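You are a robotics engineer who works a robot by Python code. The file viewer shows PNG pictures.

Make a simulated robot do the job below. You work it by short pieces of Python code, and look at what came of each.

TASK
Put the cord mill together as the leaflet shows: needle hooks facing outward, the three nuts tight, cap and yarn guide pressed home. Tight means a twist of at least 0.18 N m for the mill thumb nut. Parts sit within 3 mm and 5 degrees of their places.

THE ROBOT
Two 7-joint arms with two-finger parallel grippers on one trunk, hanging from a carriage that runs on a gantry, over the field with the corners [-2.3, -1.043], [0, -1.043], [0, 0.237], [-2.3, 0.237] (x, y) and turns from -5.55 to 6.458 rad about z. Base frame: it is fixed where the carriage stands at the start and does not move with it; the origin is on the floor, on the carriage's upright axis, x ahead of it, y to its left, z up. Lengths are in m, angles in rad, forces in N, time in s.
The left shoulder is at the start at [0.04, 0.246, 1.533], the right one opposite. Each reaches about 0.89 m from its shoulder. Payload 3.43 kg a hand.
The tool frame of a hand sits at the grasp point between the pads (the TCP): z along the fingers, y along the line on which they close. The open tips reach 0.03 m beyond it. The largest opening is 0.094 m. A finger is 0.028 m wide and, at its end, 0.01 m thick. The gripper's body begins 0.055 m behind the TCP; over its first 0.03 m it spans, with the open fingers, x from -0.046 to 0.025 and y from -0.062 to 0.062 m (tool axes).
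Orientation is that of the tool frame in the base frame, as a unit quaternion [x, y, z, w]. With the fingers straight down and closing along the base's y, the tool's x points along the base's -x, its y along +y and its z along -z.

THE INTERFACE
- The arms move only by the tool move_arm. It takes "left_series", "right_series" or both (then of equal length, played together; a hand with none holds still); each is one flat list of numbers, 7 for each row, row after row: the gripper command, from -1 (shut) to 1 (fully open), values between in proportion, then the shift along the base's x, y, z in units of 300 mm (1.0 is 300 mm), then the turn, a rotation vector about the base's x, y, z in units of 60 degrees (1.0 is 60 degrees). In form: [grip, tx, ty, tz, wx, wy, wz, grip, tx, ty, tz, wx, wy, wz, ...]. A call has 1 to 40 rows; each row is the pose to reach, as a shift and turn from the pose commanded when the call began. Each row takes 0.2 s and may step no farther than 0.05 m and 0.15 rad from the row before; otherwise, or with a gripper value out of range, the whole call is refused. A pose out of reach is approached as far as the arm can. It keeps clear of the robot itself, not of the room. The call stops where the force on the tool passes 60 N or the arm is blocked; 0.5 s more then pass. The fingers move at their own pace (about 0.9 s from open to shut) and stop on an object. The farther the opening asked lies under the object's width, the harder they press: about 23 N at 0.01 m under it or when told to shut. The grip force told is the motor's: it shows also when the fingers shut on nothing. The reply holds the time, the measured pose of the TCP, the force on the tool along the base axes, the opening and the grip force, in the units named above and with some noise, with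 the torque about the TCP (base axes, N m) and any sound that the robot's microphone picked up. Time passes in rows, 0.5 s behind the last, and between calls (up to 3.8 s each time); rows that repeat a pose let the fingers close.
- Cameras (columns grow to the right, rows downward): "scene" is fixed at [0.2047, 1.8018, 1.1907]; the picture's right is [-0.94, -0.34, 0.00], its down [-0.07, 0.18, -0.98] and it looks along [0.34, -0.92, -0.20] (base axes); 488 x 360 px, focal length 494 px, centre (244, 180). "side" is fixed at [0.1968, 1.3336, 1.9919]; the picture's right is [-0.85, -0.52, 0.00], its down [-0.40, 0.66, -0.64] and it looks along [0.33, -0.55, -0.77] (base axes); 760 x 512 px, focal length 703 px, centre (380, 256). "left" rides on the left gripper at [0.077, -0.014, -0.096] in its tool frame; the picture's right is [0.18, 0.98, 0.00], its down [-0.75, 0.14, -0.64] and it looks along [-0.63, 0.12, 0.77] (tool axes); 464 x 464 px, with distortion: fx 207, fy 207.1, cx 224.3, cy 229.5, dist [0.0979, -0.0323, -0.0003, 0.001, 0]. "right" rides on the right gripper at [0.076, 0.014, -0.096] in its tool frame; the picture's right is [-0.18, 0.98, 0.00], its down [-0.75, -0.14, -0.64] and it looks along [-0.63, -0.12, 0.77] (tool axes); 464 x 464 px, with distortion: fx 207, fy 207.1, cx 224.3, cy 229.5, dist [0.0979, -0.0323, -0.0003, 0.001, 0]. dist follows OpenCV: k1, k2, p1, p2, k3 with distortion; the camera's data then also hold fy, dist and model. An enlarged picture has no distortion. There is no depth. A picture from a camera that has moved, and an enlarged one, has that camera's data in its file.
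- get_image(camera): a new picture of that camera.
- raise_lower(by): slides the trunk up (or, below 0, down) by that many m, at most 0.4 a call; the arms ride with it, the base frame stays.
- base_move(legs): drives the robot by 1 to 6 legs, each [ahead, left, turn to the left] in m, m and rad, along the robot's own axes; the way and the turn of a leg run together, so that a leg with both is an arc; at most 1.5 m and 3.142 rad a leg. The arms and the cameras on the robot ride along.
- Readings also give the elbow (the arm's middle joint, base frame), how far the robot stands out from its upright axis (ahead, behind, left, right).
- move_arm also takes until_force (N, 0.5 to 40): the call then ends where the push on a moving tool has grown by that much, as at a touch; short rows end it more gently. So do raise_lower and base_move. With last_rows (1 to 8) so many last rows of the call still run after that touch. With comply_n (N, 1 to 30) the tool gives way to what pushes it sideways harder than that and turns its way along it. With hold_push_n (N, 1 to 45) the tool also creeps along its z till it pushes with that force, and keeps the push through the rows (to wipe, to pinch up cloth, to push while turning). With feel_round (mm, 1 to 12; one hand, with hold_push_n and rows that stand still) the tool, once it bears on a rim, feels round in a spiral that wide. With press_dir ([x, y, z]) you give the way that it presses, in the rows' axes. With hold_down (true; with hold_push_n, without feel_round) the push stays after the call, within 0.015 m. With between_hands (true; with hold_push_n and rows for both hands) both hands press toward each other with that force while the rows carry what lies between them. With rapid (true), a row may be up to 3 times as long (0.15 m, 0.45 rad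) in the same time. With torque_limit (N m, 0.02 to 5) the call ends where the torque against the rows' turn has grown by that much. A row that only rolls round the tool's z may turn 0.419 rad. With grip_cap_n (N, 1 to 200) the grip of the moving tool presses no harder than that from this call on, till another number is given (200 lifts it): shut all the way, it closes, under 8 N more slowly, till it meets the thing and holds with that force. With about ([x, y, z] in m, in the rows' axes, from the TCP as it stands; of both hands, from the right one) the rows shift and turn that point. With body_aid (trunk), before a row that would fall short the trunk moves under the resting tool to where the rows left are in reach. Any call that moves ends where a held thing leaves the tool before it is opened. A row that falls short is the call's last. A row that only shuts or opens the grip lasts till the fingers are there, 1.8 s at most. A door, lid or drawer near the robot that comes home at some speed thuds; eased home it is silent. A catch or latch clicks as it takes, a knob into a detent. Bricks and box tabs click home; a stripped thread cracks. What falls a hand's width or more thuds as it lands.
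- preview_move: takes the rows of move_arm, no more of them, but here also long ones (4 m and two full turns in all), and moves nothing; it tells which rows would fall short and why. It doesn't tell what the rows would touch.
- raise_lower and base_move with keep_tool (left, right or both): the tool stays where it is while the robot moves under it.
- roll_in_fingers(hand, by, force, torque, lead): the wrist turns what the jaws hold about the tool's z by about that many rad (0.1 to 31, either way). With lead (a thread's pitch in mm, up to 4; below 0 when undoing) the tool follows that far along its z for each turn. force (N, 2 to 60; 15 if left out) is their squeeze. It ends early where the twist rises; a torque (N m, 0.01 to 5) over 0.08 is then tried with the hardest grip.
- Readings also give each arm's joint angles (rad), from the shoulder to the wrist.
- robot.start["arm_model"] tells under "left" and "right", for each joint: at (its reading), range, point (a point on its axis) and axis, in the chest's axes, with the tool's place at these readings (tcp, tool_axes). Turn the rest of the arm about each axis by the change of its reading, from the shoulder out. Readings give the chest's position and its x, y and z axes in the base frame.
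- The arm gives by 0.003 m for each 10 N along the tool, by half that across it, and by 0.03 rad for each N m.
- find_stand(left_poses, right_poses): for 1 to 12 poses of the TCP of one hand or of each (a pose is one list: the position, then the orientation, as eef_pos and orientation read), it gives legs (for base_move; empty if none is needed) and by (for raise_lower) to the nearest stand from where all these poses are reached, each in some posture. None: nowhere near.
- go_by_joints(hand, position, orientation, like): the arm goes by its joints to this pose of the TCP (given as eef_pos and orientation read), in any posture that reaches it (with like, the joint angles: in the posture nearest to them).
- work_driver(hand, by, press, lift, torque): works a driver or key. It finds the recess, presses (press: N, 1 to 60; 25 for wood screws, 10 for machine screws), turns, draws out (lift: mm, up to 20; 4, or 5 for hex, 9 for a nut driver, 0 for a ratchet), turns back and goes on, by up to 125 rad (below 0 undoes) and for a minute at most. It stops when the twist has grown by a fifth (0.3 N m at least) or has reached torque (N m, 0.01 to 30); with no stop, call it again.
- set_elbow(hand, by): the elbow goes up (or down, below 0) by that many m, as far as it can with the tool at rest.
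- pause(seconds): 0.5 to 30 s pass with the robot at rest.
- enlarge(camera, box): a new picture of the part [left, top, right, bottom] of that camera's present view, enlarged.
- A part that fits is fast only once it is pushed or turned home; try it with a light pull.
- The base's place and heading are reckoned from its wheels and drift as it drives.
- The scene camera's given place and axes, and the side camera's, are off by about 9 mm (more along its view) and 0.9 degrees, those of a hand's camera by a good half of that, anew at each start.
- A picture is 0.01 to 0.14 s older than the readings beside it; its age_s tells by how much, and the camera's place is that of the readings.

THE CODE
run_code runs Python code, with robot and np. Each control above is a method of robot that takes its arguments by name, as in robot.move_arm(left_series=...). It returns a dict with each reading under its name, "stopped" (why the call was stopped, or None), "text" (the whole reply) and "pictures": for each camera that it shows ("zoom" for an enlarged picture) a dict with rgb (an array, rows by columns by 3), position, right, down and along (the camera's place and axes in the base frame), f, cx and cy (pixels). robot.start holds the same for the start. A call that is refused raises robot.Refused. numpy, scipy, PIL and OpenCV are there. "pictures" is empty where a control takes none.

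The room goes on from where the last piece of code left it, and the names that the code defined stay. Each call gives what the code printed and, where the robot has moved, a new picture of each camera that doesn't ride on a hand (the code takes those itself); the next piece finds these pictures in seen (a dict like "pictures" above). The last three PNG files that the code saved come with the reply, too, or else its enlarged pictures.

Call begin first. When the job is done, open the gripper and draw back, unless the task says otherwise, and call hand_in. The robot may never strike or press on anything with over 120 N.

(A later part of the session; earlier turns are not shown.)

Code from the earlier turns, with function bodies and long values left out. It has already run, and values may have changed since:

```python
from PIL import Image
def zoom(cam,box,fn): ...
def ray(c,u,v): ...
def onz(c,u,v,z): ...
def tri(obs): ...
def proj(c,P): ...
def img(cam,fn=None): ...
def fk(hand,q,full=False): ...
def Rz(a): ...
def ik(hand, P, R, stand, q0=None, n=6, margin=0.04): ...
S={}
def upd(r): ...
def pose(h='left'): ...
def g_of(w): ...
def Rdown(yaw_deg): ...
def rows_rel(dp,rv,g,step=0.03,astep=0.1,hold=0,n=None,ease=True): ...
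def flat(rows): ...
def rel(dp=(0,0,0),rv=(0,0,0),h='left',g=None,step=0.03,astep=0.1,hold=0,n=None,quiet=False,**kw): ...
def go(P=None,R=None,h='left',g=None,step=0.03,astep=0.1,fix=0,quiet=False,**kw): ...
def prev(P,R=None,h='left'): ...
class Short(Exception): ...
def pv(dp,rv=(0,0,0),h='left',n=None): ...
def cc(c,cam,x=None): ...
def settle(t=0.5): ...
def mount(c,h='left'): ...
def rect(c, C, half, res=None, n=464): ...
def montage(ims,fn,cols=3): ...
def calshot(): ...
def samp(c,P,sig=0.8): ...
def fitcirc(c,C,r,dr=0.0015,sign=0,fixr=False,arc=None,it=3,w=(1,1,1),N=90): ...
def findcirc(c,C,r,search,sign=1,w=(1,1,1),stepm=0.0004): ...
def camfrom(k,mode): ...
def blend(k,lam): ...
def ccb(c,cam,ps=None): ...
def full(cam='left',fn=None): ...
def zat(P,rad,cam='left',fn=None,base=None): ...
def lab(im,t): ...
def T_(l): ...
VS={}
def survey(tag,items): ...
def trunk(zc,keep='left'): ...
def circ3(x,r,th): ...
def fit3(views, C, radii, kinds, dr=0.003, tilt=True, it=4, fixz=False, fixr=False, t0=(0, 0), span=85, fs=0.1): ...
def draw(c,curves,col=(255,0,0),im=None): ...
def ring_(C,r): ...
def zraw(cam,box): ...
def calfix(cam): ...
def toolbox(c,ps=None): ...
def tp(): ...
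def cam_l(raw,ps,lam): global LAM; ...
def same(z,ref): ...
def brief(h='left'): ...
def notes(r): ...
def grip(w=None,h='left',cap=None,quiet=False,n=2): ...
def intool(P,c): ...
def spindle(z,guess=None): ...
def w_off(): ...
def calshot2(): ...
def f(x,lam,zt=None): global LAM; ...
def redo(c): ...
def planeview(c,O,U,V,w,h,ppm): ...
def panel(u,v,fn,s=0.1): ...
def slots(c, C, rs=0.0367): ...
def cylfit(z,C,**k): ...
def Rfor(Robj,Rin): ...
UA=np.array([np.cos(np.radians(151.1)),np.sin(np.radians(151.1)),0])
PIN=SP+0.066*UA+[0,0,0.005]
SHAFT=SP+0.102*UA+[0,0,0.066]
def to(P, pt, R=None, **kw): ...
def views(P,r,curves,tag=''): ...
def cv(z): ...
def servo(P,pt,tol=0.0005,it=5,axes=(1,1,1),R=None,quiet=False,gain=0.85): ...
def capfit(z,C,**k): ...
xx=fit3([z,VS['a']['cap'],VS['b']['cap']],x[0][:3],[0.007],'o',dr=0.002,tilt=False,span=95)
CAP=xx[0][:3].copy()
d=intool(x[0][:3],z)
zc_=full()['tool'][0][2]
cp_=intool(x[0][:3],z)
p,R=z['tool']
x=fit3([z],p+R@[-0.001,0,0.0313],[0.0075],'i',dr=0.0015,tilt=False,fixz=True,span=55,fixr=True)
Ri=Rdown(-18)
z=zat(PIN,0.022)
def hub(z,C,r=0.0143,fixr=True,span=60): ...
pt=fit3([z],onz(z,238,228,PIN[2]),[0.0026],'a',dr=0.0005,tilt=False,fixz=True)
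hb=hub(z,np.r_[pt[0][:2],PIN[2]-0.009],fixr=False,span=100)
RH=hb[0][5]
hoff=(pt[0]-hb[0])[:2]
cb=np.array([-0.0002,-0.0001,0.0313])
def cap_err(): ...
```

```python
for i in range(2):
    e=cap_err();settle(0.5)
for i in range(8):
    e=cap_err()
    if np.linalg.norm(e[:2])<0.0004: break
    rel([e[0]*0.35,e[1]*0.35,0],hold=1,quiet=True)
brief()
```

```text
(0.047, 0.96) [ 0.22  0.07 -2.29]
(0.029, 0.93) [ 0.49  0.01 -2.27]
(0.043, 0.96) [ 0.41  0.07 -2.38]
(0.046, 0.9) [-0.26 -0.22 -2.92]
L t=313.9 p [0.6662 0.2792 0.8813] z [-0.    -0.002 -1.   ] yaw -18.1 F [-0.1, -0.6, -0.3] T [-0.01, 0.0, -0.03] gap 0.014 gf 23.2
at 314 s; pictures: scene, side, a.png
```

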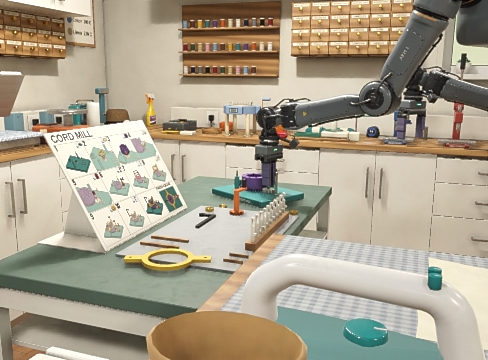

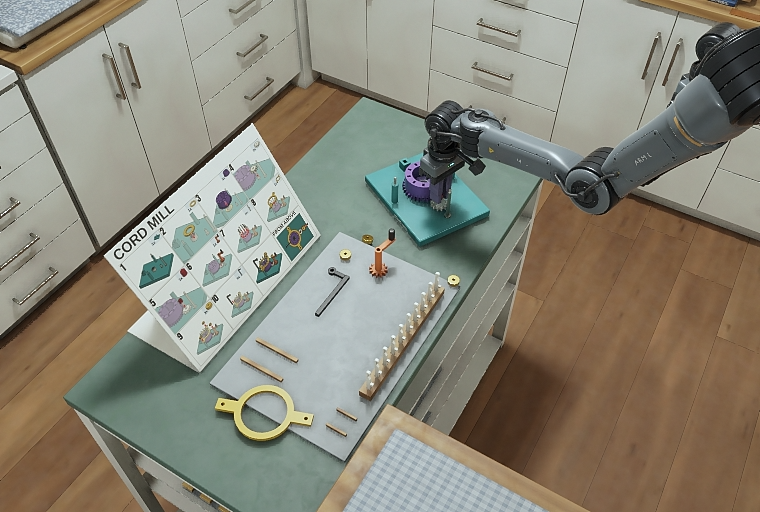

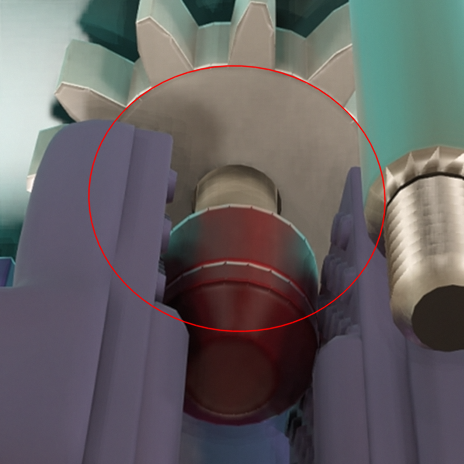

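```python
r=rel([0,0,-0.013],step=0.001,until_force=5)
e=cap_err();zat(PIN,0.02,'scene','b.png')
```

```text
L t=316.9 p [0.6654 0.2794 0.868 ] z [-0.002 -0.002 -1.   ] yaw -18.1 F [0.8, -0.5, -1.3] T [-0.01, -0.04, -0.03] gap 0.014 gf 22.9 
(0.103, 0.79) [-0.29 -0.16 10.37]
at 317 s; pictures: scene, side, a.png, b.png
```

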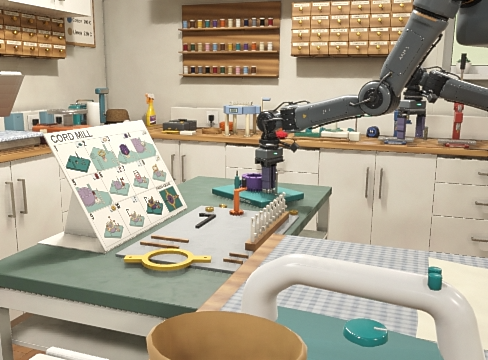

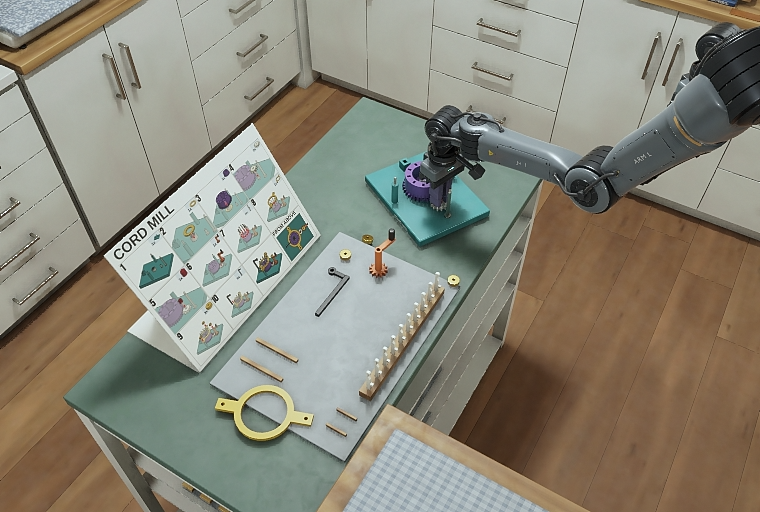

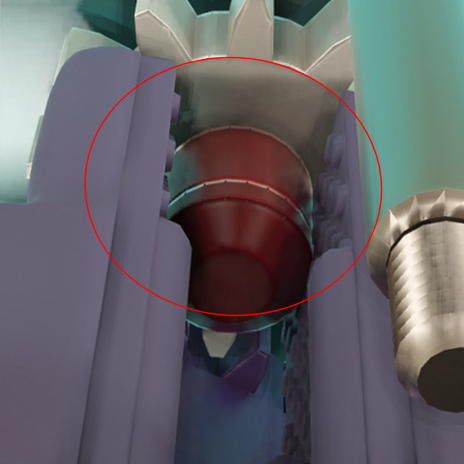

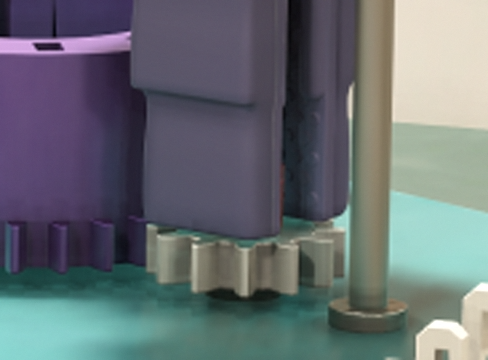

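```python
rel([0,0,-0.002],step=0.0005,until_force=6)
grip(0.021)
rel([0,0,0.03],step=0.01,hold=1)
zs0=zat(PIN,0.018,'scene','b.png');zat(PIN,0.018,'side','c.png');z=zat(PIN,0.02,fn='a.png')
```

```text
>> stopped in row 4 (left hand): the force on the tool changed by as much as was asked
L t=318.3 p [0.6656 0.2794 0.868 ] z [-0.002 -0.002 -1.   ] yaw -18.1 F [0.2, -0.3, 0.1] T [0.0, -0.01, -0.02] gap 0.014 gf 22.8 STOP
   >> heard: snap
L t=319.2 p [0.6656 0.2794 0.8695] z [-0.002 -0.002 -1.   ] yaw -18.1 F [0.18, -0.31, 0.25] T [0.04, 0.04, 0.02] gap 0.0211 gf 0.0 
L t=320.3 p [0.6636 0.2785 0.8988] z [-0.    -0.002 -1.   ] yaw -18.1 F [0.3, -0.2, 0.1] T [0.03, -0.01, 0.01] gap 0.0211 gf 0.1
at 320 s; pictures: scene, side, b.png, c.png, a.png
```

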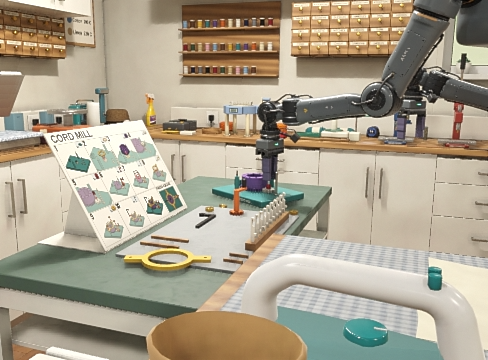

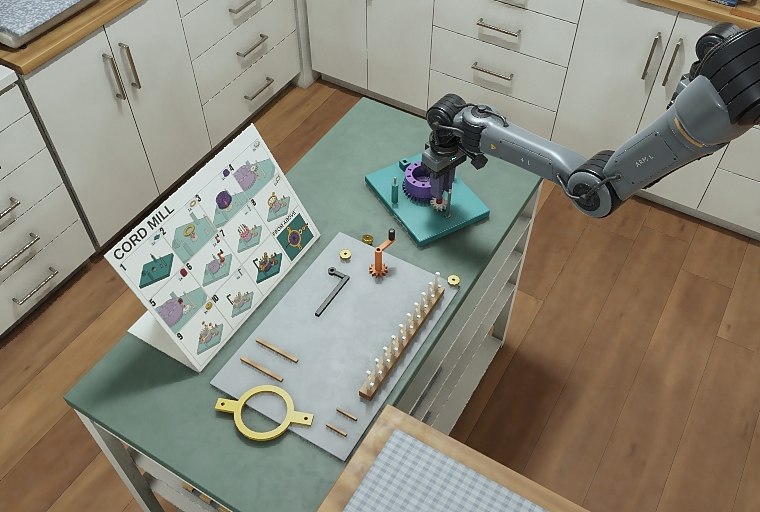

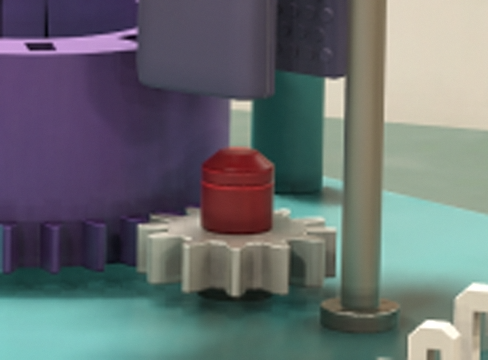

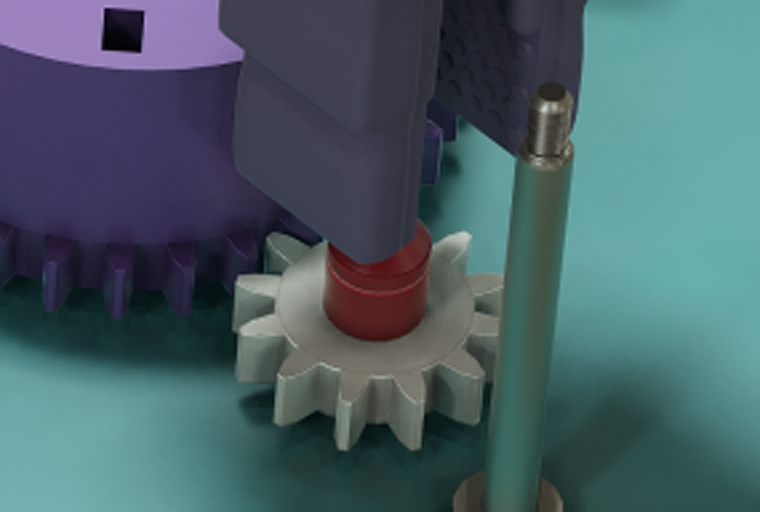

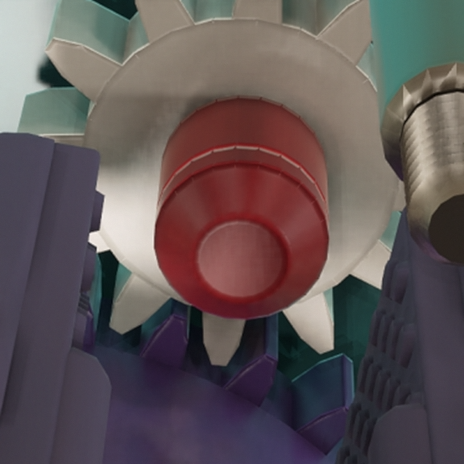

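```python
grip(0.0005,quiet=True)
servo(PIN+[0,0,0.010]+Ri[:,1]*0.004,np.array([0,0,0.03]),it=2,gain=0.5)
rel([0,0,-0.012],step=0.001,until_force=4)
for i in range(8):
    rel([0,0,-0.001],hold=2)
    if S['left_mean force'][2]>15: break
zs1=zat(PIN,0.018,'scene')
rel([0,0,0.015],step=0.005,quiet=True);grip(0.024,quiet=True)
servo(PIN+[0,0,0.010],np.array([0,0,0.03]),it=2,gain=0.5)
rel([0,0,-0.016],step=0.003,until_force=3)
grip(0.0,cap=12)
rel([0,0,0.003],step=0.0005,until_force=4)
grip(0.022,cap=200);rel([0,0,0.03],step=0.01,hold=1)
zs2=zat(PIN,0.018,'scene');montage([zs0['rgb'],zs1['rgb'],zs2['rgb']],'a.png')
```

```text
servo 2 [0.2 0.8 0.4] [0. 0. 0.]
   >> stopped in row 7 (left hand): the force on the tool changed by as much as was asked
L t=324.9 p [0.6657 0.2816 0.8846] z [-0.002 -0.002 -1.   ] yaw -18.1 F [-0.4, 1.2, 0.2] T [-0.01, -0.02, 0.01] gap 0.0001 gf 17.8 STOP
L t=325.6 p [0.6662 0.2821 0.8846] z [-0.003 -0.004 -1.   ] yaw -18.1 F [-0.91, -1.33, 2.88] T [-0.04, 0.03, 0.01] gap 0.0001 gf 17.8 
L t=326.3 p [0.6689 0.2821 0.885 ] z [-0.005 -0.003 -1.   ] yaw -17.9 F [-3.74, -0.25, 5.59] T [-0.04, 0.13, -0.04] gap 0.0001 gf 18.6 
L t=327.0 p [0.669  0.2822 0.885 ] z [-0.003 -0.004 -1.   ] yaw -17.9 F [-2.45, -0.96, 7.69] T [-0.01, 0.12, -0.04] gap 0.0001 gf 18.6 
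L t=327.7 p [0.6691 0.2822 0.885 ] z [-0.003 -0.004 -1.   ] yaw -17.9 F [-3.25, -0.5, 9.38] T [-0.06, 0.06, 0.01] gap 0.0001 gf 18.5 
L t=328.5 p [0.6694 0.2823 0.8849] z [-0.001 -0.004 -1.   ] yaw -17.9 F [-2.81, -0.31, 11.38] T [-0.01, 0.17, -0.04] gap 0.0001 gf 18.0 
L t=329.2 p [0.6697 0.2826 0.883 ] z [-0.003 -0.004 -1.   ] yaw -17.9 F [-4.12, 0.27, 14.1] T [-0.07, 0.16, 0.01] gap 0.0001 gf 18.0 
L t=329.9 p [0.6699 0.2826 0.883 ] z [-0.004 -0.001 -1.   ] yaw -18.1 F [-6.19, 1.75, 17.25] T [0.01, 0.24, -0.06] gap 0.0001 gf 17.9 
servo 2 [-0. -0. -1.] [0. 0. 0.]
L t=334.8 p [0.6649 0.2791 0.8723] z [-0.    -0.002 -1.   ] yaw -17.9 F [0.3, 0.0, -0.6] T [0.0, -0.04, 0.0] gap 0.0237 gf 0.0 
L t=336.2 p [0.6648 0.2789 0.872 ] z [-0.    -0.002 -1.   ] yaw -17.9 F [0.13, -0.03, 0.28] T [-0.01, 0.03, -0.03] gap 0.0142 gf 10.7 
   >> stopped in row 4 (left hand): the force on the tool changed by as much as was asked
L t=337.5 p [0.6648 0.2789 0.8719] z [-0.001 -0.004 -1.   ] yaw -17.9 F [0.4, -0.8, -0.2] T [-0.05, -0.01, 0.05] gap 0.0142 gf 11.4 STOP
L t=338.7 p [0.6648 0.2789 0.8719] z [-0.001 -0.004 -1.   ] yaw -17.9 F [-0.01, 0.22, -0.06] T [-0.03, 0.01, 0.0] gap 0.0222 gf 0.0 
L t=339.8 p [0.6641 0.279  0.9003] z [ 0.001 -0.004 -1.   ] yaw -17.9 F [0.4, 0.4, -0.2] T [0.0, 0.0, -0.01] gap 0.0222 gf 0.1
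at 340 s; pictures: scene, side, a.png
```

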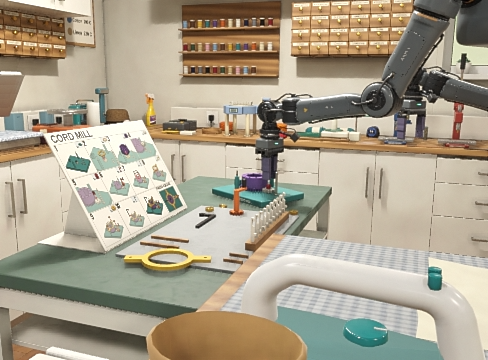

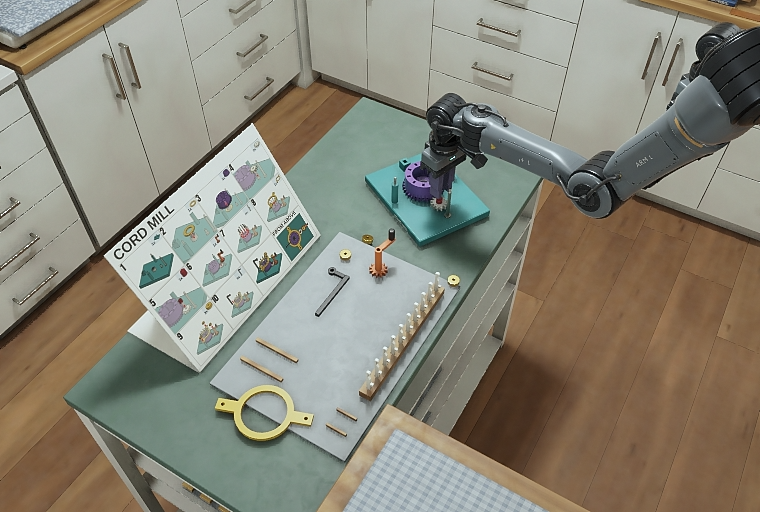

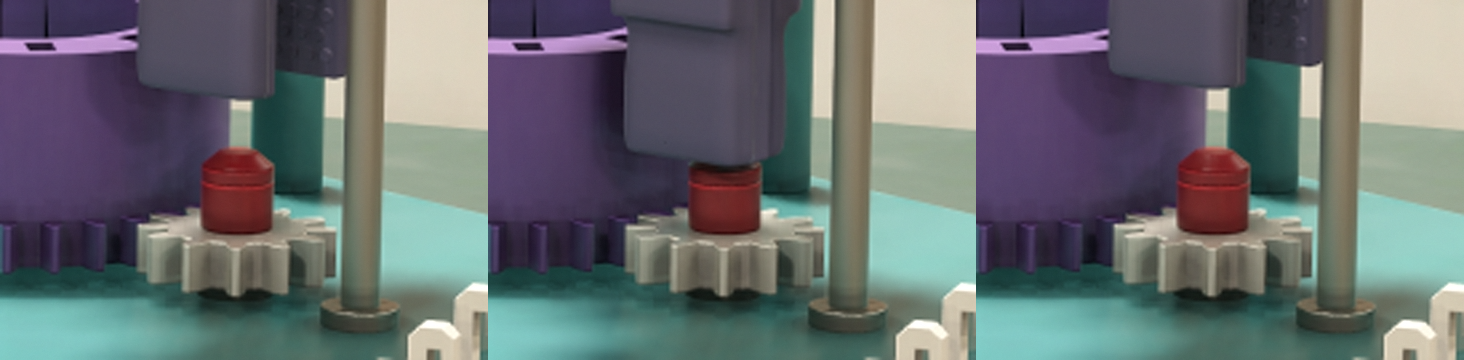

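```python
go([PIN[0],PIN[1],0.975],None,g=g_of(0.04),quiet=True)
go([0.69,0.42,0.975],Rdown(-50),quiet=True)
go([0.69,0.50,0.975],Rdown(-100),hold=2)
CR=tri([(VS['a']['crank'],303,290),(VS['b']['crank'],675-464,770-464)]);print(CR);CR=CR[0]
z=zat(CR-[0,0.01,0.03],0.055,fn='a.png');VS['i']={'crank':z};zat(CR-[0,0.0,0.03],0.06,'scene','b.png')
```

```text
L t=344.9 p [0.6902 0.5005 0.9759] z [-0.005  0.003 -1.   ] yaw -100.0 F [-0.05, 0.35, 0.39] T [0.0, 0.03, 0.02] gap 0.0403 gf 0.2 
(array([0.689 , 0.5098, 0.8811]), [0.001035506022810818, 0.001035506022810847])
at 345 s; pictures: scene, side, a.png, b.png
```

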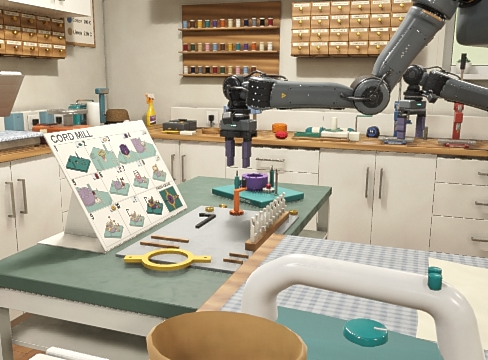

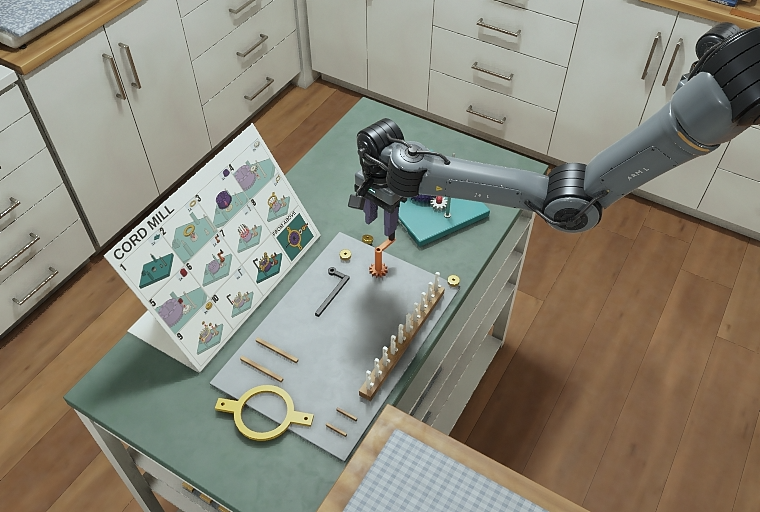

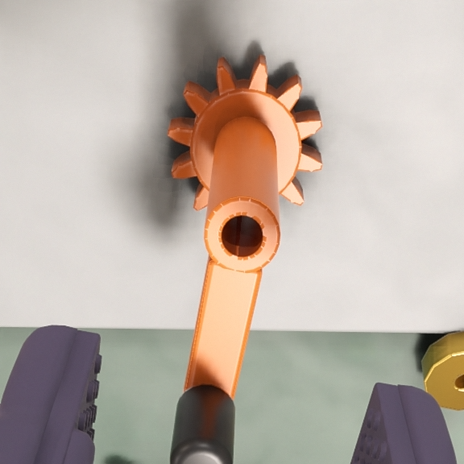

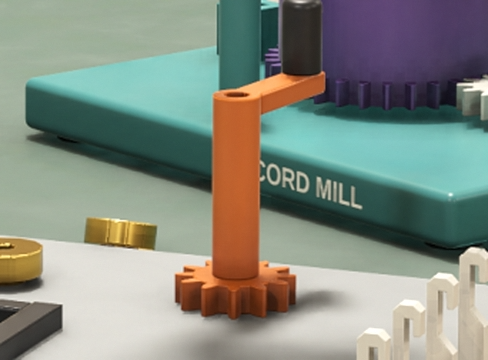

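```python
p,e=tri([(VS['a']['crank'],303,290),(VS['b']['crank'],675-464,770-464),(z,242,236)]);print(p,e)
xk=fit3([VS['a']['crank'],VS['b']['crank'],z],p,[0.0045],'i',dr=0.0012,tilt=False,span=120);print(xk);CR=xk[0][:3].copy()
print(fit3([z],CR,[0.0045,0.008],'aa',dr=0.0008,tilt=False,fixz=True))
a=[onz(z,*t,CR[2]) for t in [(209,262),(186,388),(262,270),(235,392)]]
d=(a[1]-a[0])+(a[3]-a[2]);print(np.degrees(np.arctan2(d[1],d[0])),np.linalg.norm(a[0]-a[2]))
tips=[(262,65),(298,84),(320,121),(320,166),(300,201),(172,135),(188,94),(222,68)]
E=np.array([onz(z,*t,0.818) for t in tips]);d=E-CR;print(np.hypot(d[:,0],d[:,1]),np.degrees(np.angle(np.exp(12j*np.arctan2(d[:,1],d[:,0])).sum()))/12)
Image.fromarray(rect(z,CR+[0,-0.02,0],0.035,n=700)).save('a.png')
```

```text
[0.6905 0.5089 0.8797] [0.0019052905138948167, 0.0006477094237621937, 0.0013590281904505782]
(array([0.6916, 0.508 , 0.8799, 0.    , 0.    , 0.0042]), 0.096, 0.91)
(array([0.6915, 0.5078, 0.8799, 0.    , 0.    , 0.0043, 0.0079]), 0.042, 0.82)
-101.01600525827426 0.011309429346935688
[0.0198 0.0198 0.0197 0.0195 0.0192 0.0194 0.0195 0.0197] -10.497284086857528
at 345 s; pictures: a.png
```

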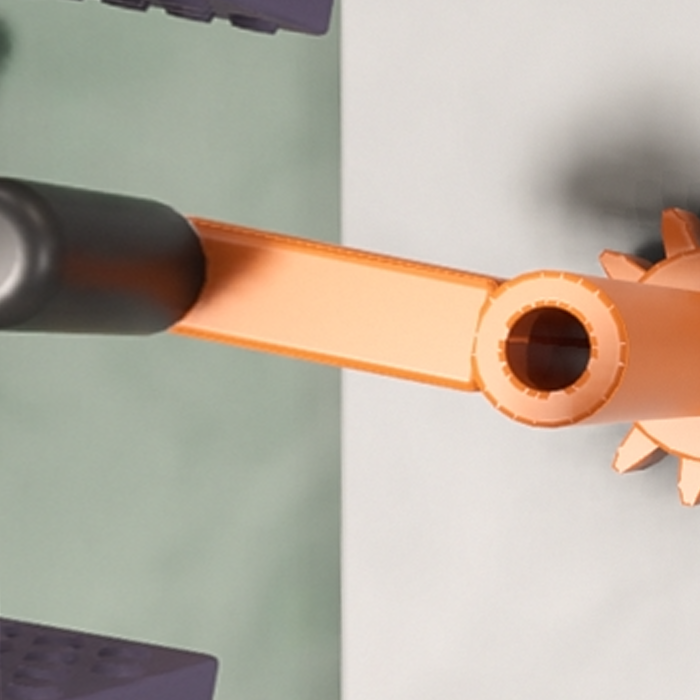

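```python
Rk=Rdown(-100.7)
go(np.r_[CR[:2],0.93],Rk,g=g_of(0.03),step=0.015,quiet=True);trunk(1.40)
servo(np.r_[CR[:2],0.92],np.zeros(3),R=Rk,it=2,gain=0.5)
z=zat(CR,0.02);x=fit3([z],CR,[0.0043],'i',dr=0.0015,tilt=False,fixz=True,span=120);d=intool(x[0][:3],z);print(x,d)
r=rel(np.r_[(z['tool'][1]@[d[0],d[1],0])[:2],0.882-z['tool'][0][2]],step=0.004,until_force=3,hold=2)
assert not r['stopped']
grip(0.021,quiet=True);grip(0.0)
zc_=full()['tool'][0][2];print(zc_)
rel([0,0,0.012],step=0.004,hold=2)
p,R=full()['tool'];z=zat(p+R@[0,0,0.03],0.04)
x=fit3([z],p+R@[0,0,zc_-CR[2]],[0.0043],'i',dr=0.0015,tilt=False,fixz=True,span=100);kt=intool(x[0][:3],z);print(x,kt)
x2=fit3([z],p+R@[0,0,zc_-0.818],[0.0143],'i',dr=0.0015,tilt=False,fixz=True,span=100);kg=intool(x2[0][:3],z);print(x2,kg)
Image.fromarray(draw(z,[ring_(x[0],x[0][5]),ring_(x2[0],x2[0][5])])).save('a.png');zat(p+R@[0,0,0.04],0.05,'scene','b.png')
```

```text
servo 2 [ 0.6 -0.5 -0.9] [2.5 2.2 6.6]
(array([0.6927, 0.5074, 0.8799, 0.    , 0.    , 0.0044]), 0.021, 0.92) [-0.0006  0.0018  0.041 ]
L t=351.7 p [0.6942 0.5085 0.8826] z [-0.    -0.003 -1.   ] yaw -101.1 F [0.31, 0.33, -0.39] T [0.02, -0.01, -0.01] gap 0.0302 gf 0.1 
L t=353.5 p [0.6941 0.5085 0.8824] z [-0.    -0.003 -1.   ] yaw -101.1 F [0.02, -0.17, 0.15] T [0.01, -0.03, 0.01] gap 0.0158 gf 22.9 
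0.8819648152349245
L t=354.6 p [0.6918 0.5066 0.8927] z [-0.    -0.003 -1.   ] yaw -101.1 F [-0.28, 0.01, 0.13] T [-0.01, -0.03, 0.03] gap 0.0158 gf 23.1 
(array([0.6921, 0.5057, 0.8905, 0.    , 0.    , 0.0046]), 0.068, 0.92) [-0.0016 -0.0001  0.0021]
(array([0.6923, 0.5069, 0.8286, 0.    , 0.    , 0.0138]), 0.2, 0.62) [-0.0003 -0.0002  0.064 ]
at 355 s; pictures: scene, side, a.png, b.png
```

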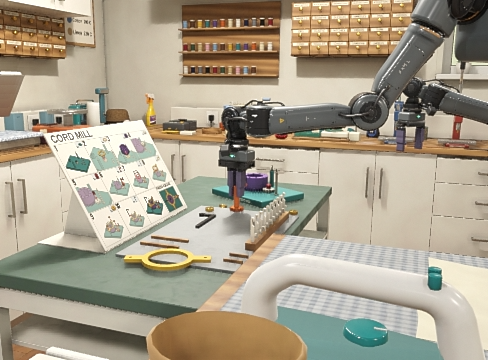

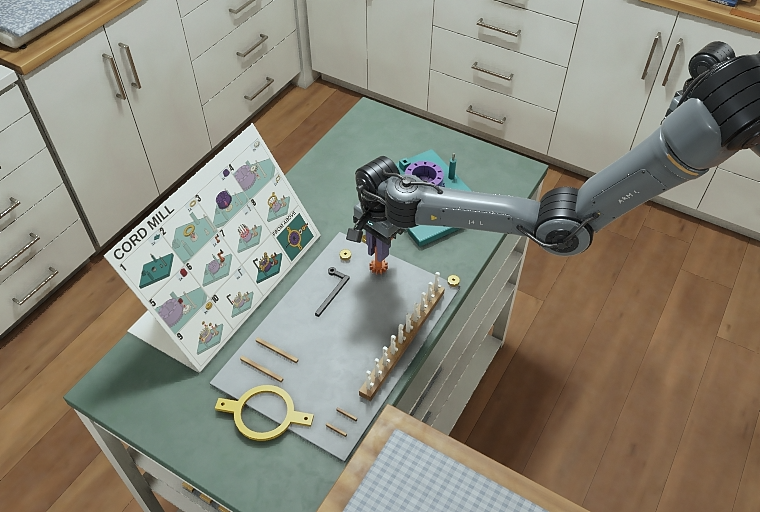

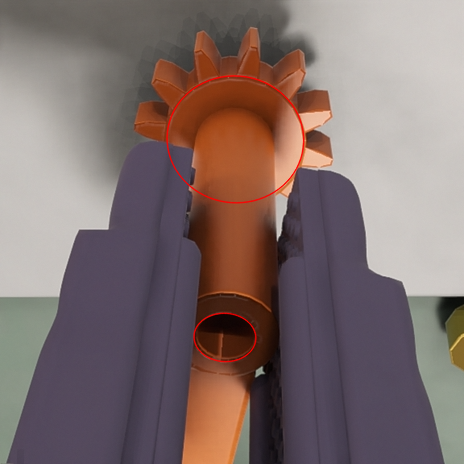

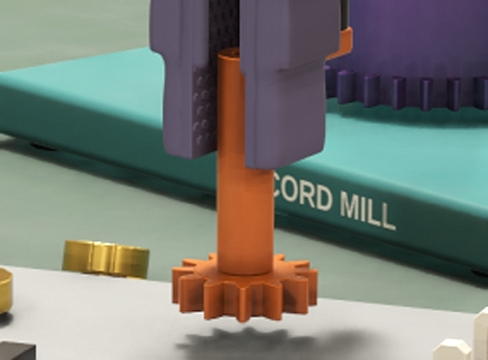

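```python
kb=np.array([-0.0012,-0.0001,0.074])
Rk_in=z['tool'][1].T@Rz(np.radians(-100.6))
Rk=Rfor(Rz(np.radians(151.1)),Rk_in)
rel([0,0,0.035],quiet=True);upd(robot.raise_lower(by=0.075))
go([0.66,0.40,1.003],Rdown(-155),quiet=True)
go([SHAFT[0],SHAFT[1],1.003],Rk,hold=2);print(S['left_joint angles'],S['chest position'])
servo(SHAFT+[0,0,0.02],kb,R=Rk,it=2,gain=0.5)
z=zat(PIN+[0,0,-0.009],0.045);Image.fromarray(draw(z,[ring_(SHAFT-[0,0,0.08],0.008),ring_(PIN-[0,0,0.009],0.0143)])).save('a.png')
def cv(z):
    p,R=z['tool'];return [ring_(p+R@kb,0.0202),ring_(p+R@(kb-[0,0,0.01]),0.008),ring_(SHAFT,0.002)]
z2=zat(SHAFT+[0,0,0.015],0.035,'side');z3=zat(SHAFT+[0,0,0.015],0.035,'scene');Image.fromarray(draw(z2,cv(z))).save('b.png');Image.fromarray(draw(z3,cv(z))).save('c.png')
```

```text
L t=361.9 p [0.6349 0.2969 1.002 ] z [-0.005  0.005 -1.   ] yaw 150.9 F [0.36, -0.47, -0.56] T [-0.01, 0.01, 0.02] gap 0.0158 gf 22.6 
[0.414, 0.021, 0.682, 1.335, -1.164, -1.838, -2.55] [-0.0003, 0.2355, 1.475]
servo 2 [ 0.2 -1.  -0.3] [3.6 0.1 4.1]
at 363 s; pictures: scene, side, a.png, b.png, c.png
```

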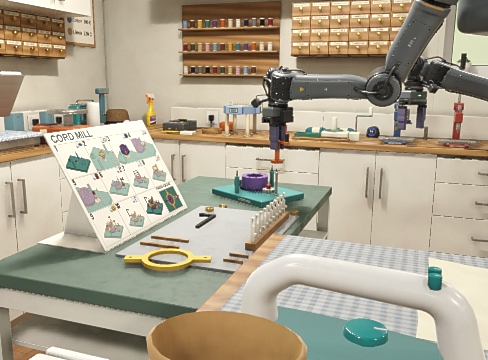

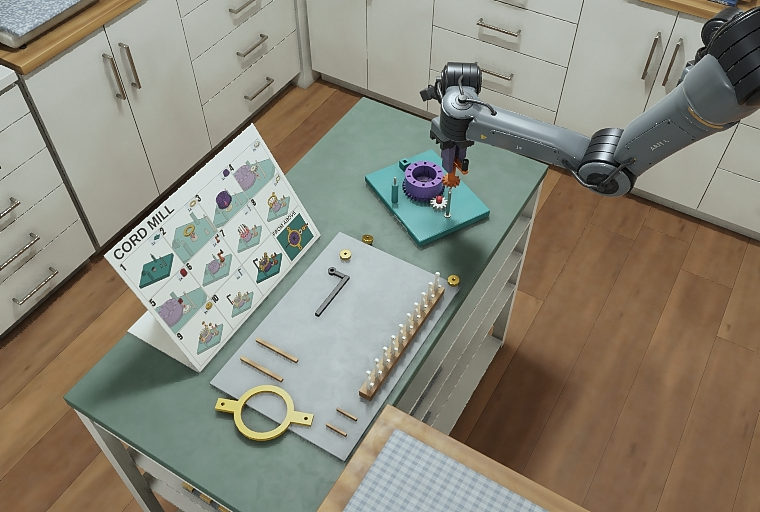

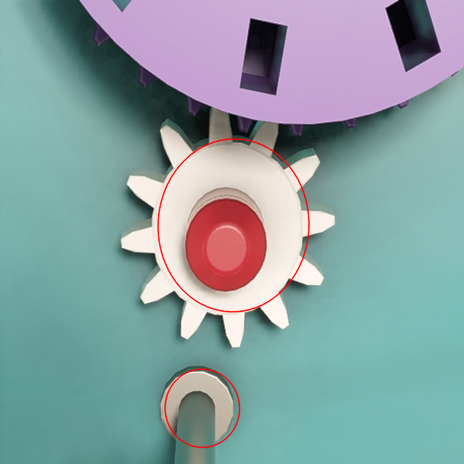

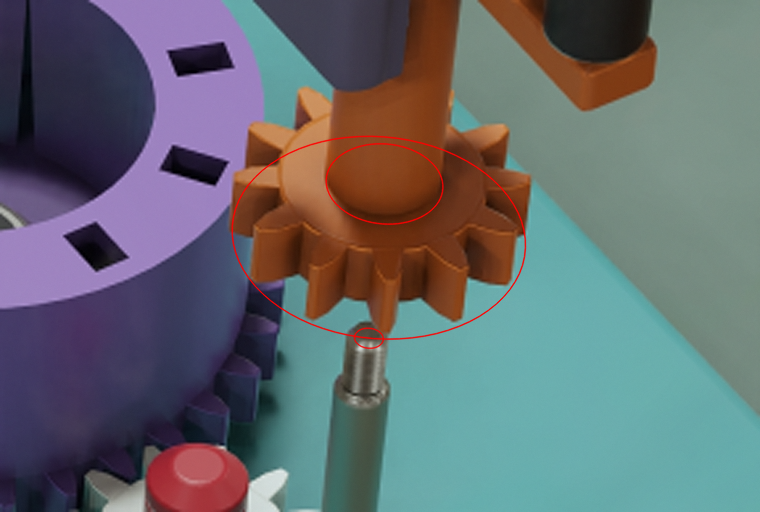

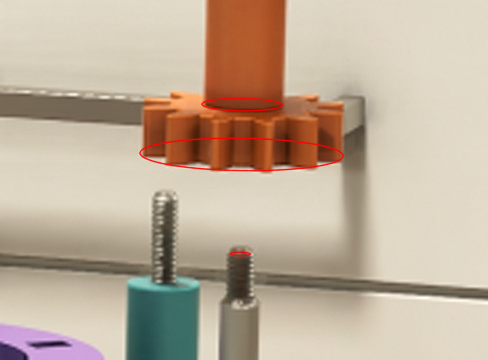

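```python
SHAFT[2]=0.9095
servo(SHAFT+[0,0,0.003],kb,R=Rk,it=4,gain=0.4)
r=rel([0,0,-0.02],step=0.0015,until_force=4,hold=2)
if not r['stopped']: r=rel([0,0,-0.048],step=0.003,until_force=5,hold=2)
z=zat(PIN+UA*0.018+[0,0,-0.009],0.035,fn='a.png');print(z['tool'][0]+z['tool'][1]@kb);zat(PIN+UA*0.02+[0,0,0.0],0.035,'side','b.png')
```

```text
servo 4 [-0.8  0.8  2. ] [5.3 2.9 5.3]
   >> stopped in row 11 (left hand): the force on the tool changed by as much as was asked
L t=368.3 p [0.6357 0.2971 0.9724] z [-0.001 -0.004 -1.   ] yaw 150.3 F [-0.8, 0.6, -0.9] T [-0.02, 0.04, 0.03] gap 0.0158 gf 22.5 STOP
[0.634  0.297  0.8982]
at 368 s; pictures: scene, side, a.png, b.png
```

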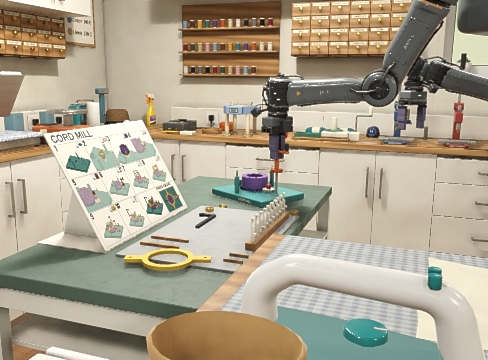

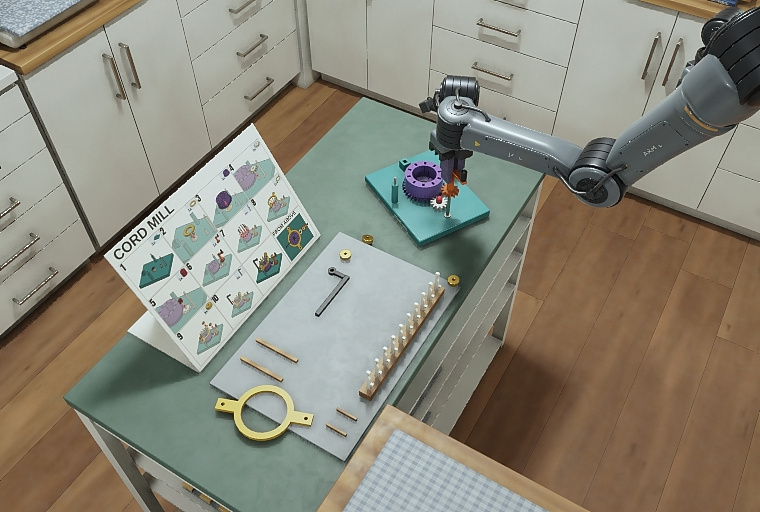

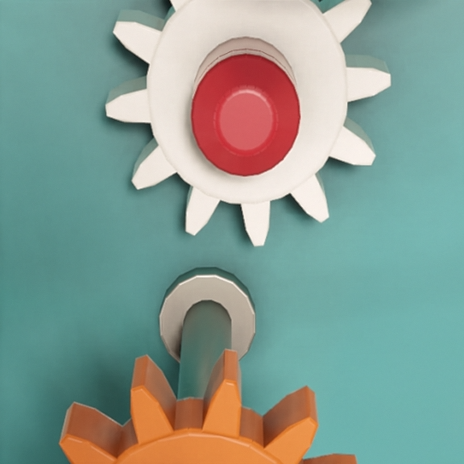

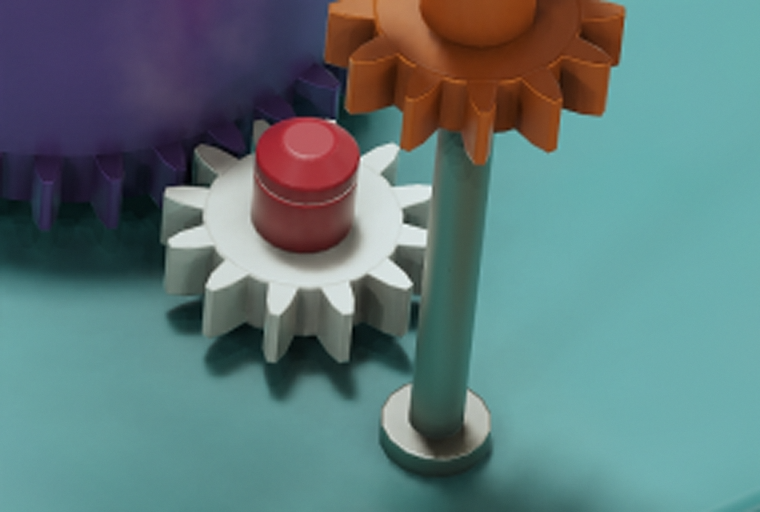

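```python
for i in range(4):
    rel([0,0,-0.0008],hold=4);c=full();print('   bottom',c['tool'][0]+c['tool'][1]@kb)
    if S['left_mean force'][2]>4: break
z2=zat(SHAFT-[0,0,0.005],0.03,'side','a.png');z3=zat(SHAFT-[0,0,0.005],0.03,'scene','b.png')
```

```text
L t=369.4 p [0.6357 0.2967 0.9723] z [-0.002  0.001 -1.   ] yaw 150.2 F [-0.79, 1.27, 0.48] T [0.13, 0.03, 0.02] gap 0.0158 gf 23.6 
   bottom [0.6336 0.2971 0.8982]
L t=370.5 p [0.6356 0.2966 0.9723] z [-0.002  0.001 -1.   ] yaw 150.2 F [-0.61, 1.79, -0.19] T [0.12, 0.03, 0.01] gap 0.0158 gf 23.1 
   bottom [0.6336 0.297  0.8981]
L t=371.6 p [0.6342 0.2964 0.9708] z [-0.001 -0.002 -1.   ] yaw 150.2 F [-0.17, 0.52, -0.33] T [0.02, 0.06, 0.02] gap 0.0158 gf 22.5 
   bottom [0.6327 0.2968 0.8971]
L t=372.7 p [0.6356 0.2956 0.9688] z [-0.002 -0.001 -1.   ] yaw 150.2 F [-1.12, 0.26, -0.25] T [0.0, 0.11, 0.0] gap 0.0158 gf 22.9 
   bottom [0.6334 0.2958 0.8947]
at 373 s; pictures: scene, side, a.png, b.png
```

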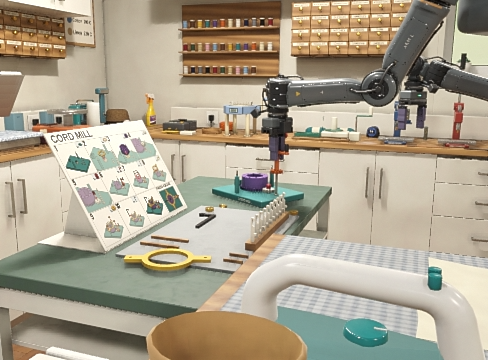

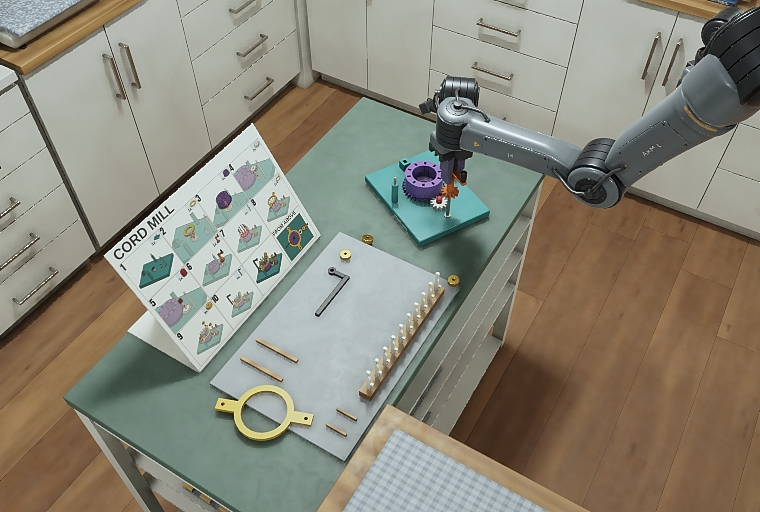

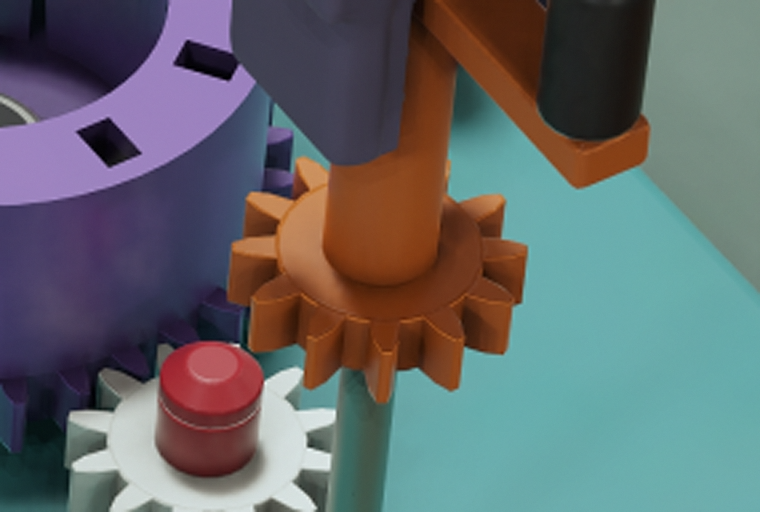

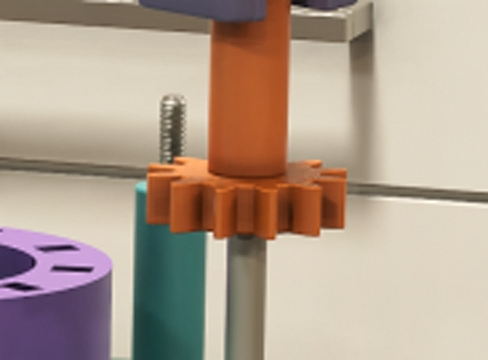

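```python
r=rel([0,0.0003,-0.053],[0,0,np.radians(0.7)],step=0.003,until_force=6,hold=2)
z=zat(PIN+UA*0.018+[0,0,-0.009],0.025,fn='a.png');print(z['tool'][0]+z['tool'][1]@kb);zat(PIN+UA*0.02+[0,0,0.0],0.03,'side','b.png')
```

```text
L t=376.9 p [0.6354 0.2954 0.9183] z [-0.004 -0.001 -1.   ] yaw 151.3 F [-0.32, 0.37, -0.45] T [0.02, 0.02, -0.01] gap 0.0158 gf 23.1 
[0.633  0.296  0.8438]
at 377 s; pictures: scene, side, a.png, b.png
```

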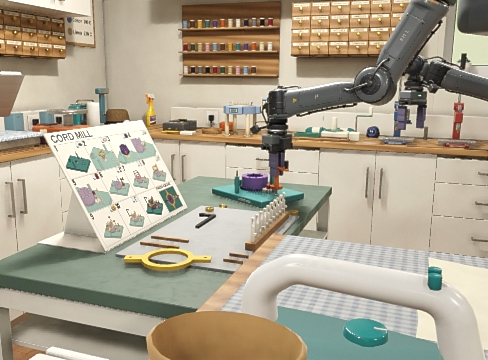

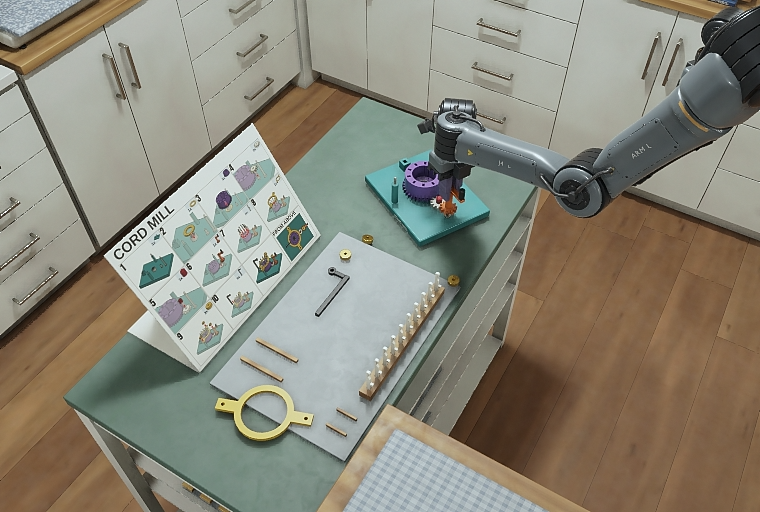

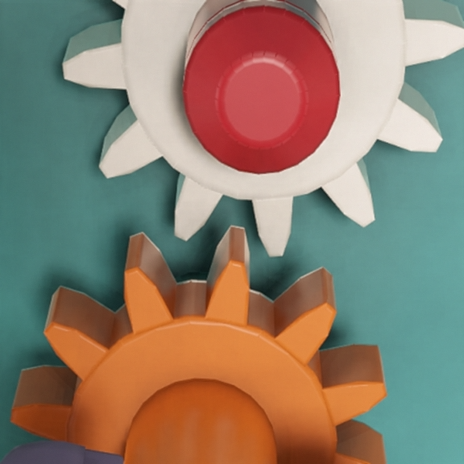

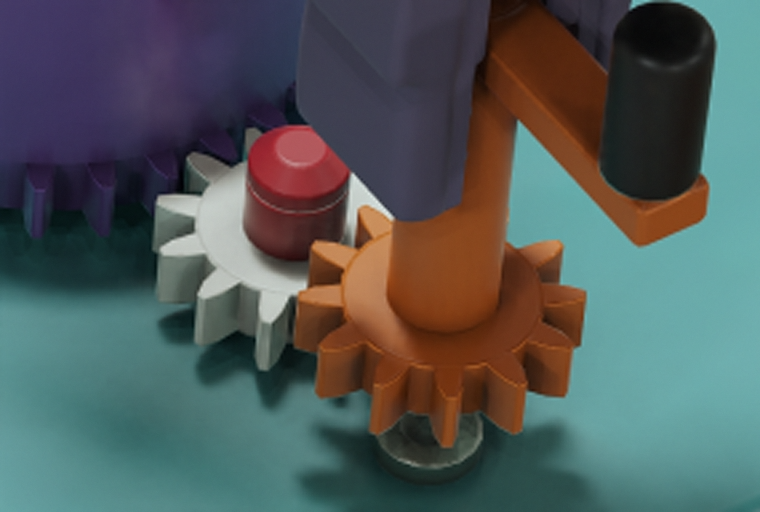

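```python
r=rel([0,0,-0.019],step=0.0015,until_force=6)
z=zat(PIN+UA*0.018+[0,0,-0.009],0.025,fn='a.png');print(z['tool'][0]+z['tool'][1]@kb);zat(PIN+UA*0.02+[0,0,-0.005],0.03,'scene','b.png')
```

```text
>> stopped in row 13 (left hand): the force on the tool changed by as much as was asked
L t=380.2 p [0.6347 0.2958 0.9019] z [-0.004 -0.001 -1.   ] yaw 151.4 F [0.0, -0.7, -0.3] T [0.0, 0.02, 0.03] gap 0.0158 gf 23.0 STOP
[0.6333 0.2962 0.8272]
at 380 s; pictures: scene, side, a.png, b.png
```

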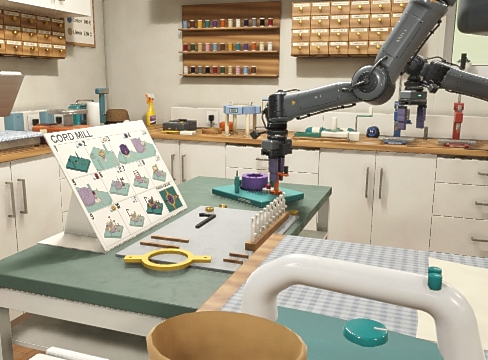

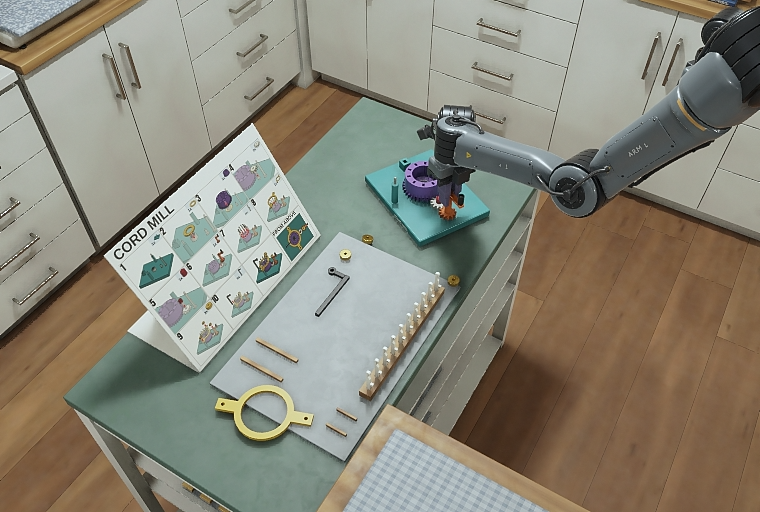

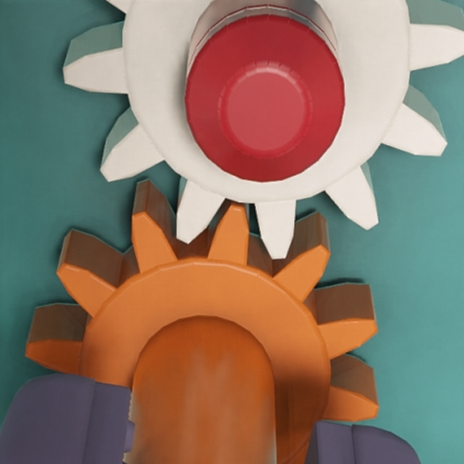

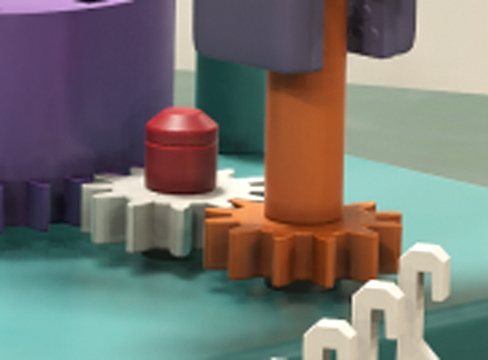

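```python
grip(0.028)
rel([0,0,0.08],step=0.012,until_force=4)
go([0.62,0.42,0.98],Rdown(-150),astep=0.14,quiet=True)
go([0.56,0.52,0.96],Rdown(-90),astep=0.14,hold=2)
print(S['left_joint angles'],S['chest position'])
b=full('left','a.png');zat([0.555,0.53,0.85],0.04,'side','b.png');zat([0.555,0.77,0.85],0.035,'scene','c.png')
```

```text
L t=380.9 p [0.6348 0.2957 0.9019] z [-0.004 -0.001 -1.   ] yaw 151.4 F [-0.04, 0.07, -0.01] T [0.02, 0.0, -0.03] gap 0.0276 gf 0.1 
L t=384.5 p [0.6353 0.2959 0.981 ] z [-0.002 -0.001 -1.   ] yaw 151.3 F [0.5, -0.9, -0.4] T [0.0, -0.01, 0.01] gap 0.0276 gf 0.0 
L t=389.0 p [0.5615 0.5185 0.9608] z [ 0.001 -0.004 -1.   ] yaw -90.2 F [0.11, 0.2, -0.22] T [0.01, 0.0, -0.01] gap 0.0276 gf 0.1 
[0.087, 0.002, 1.018, 1.639, -0.546, -1.707, -1.449] [-0.0003, 0.2354, 1.475]
at 389 s; pictures: scene, side, a.png, b.png, c.png
```

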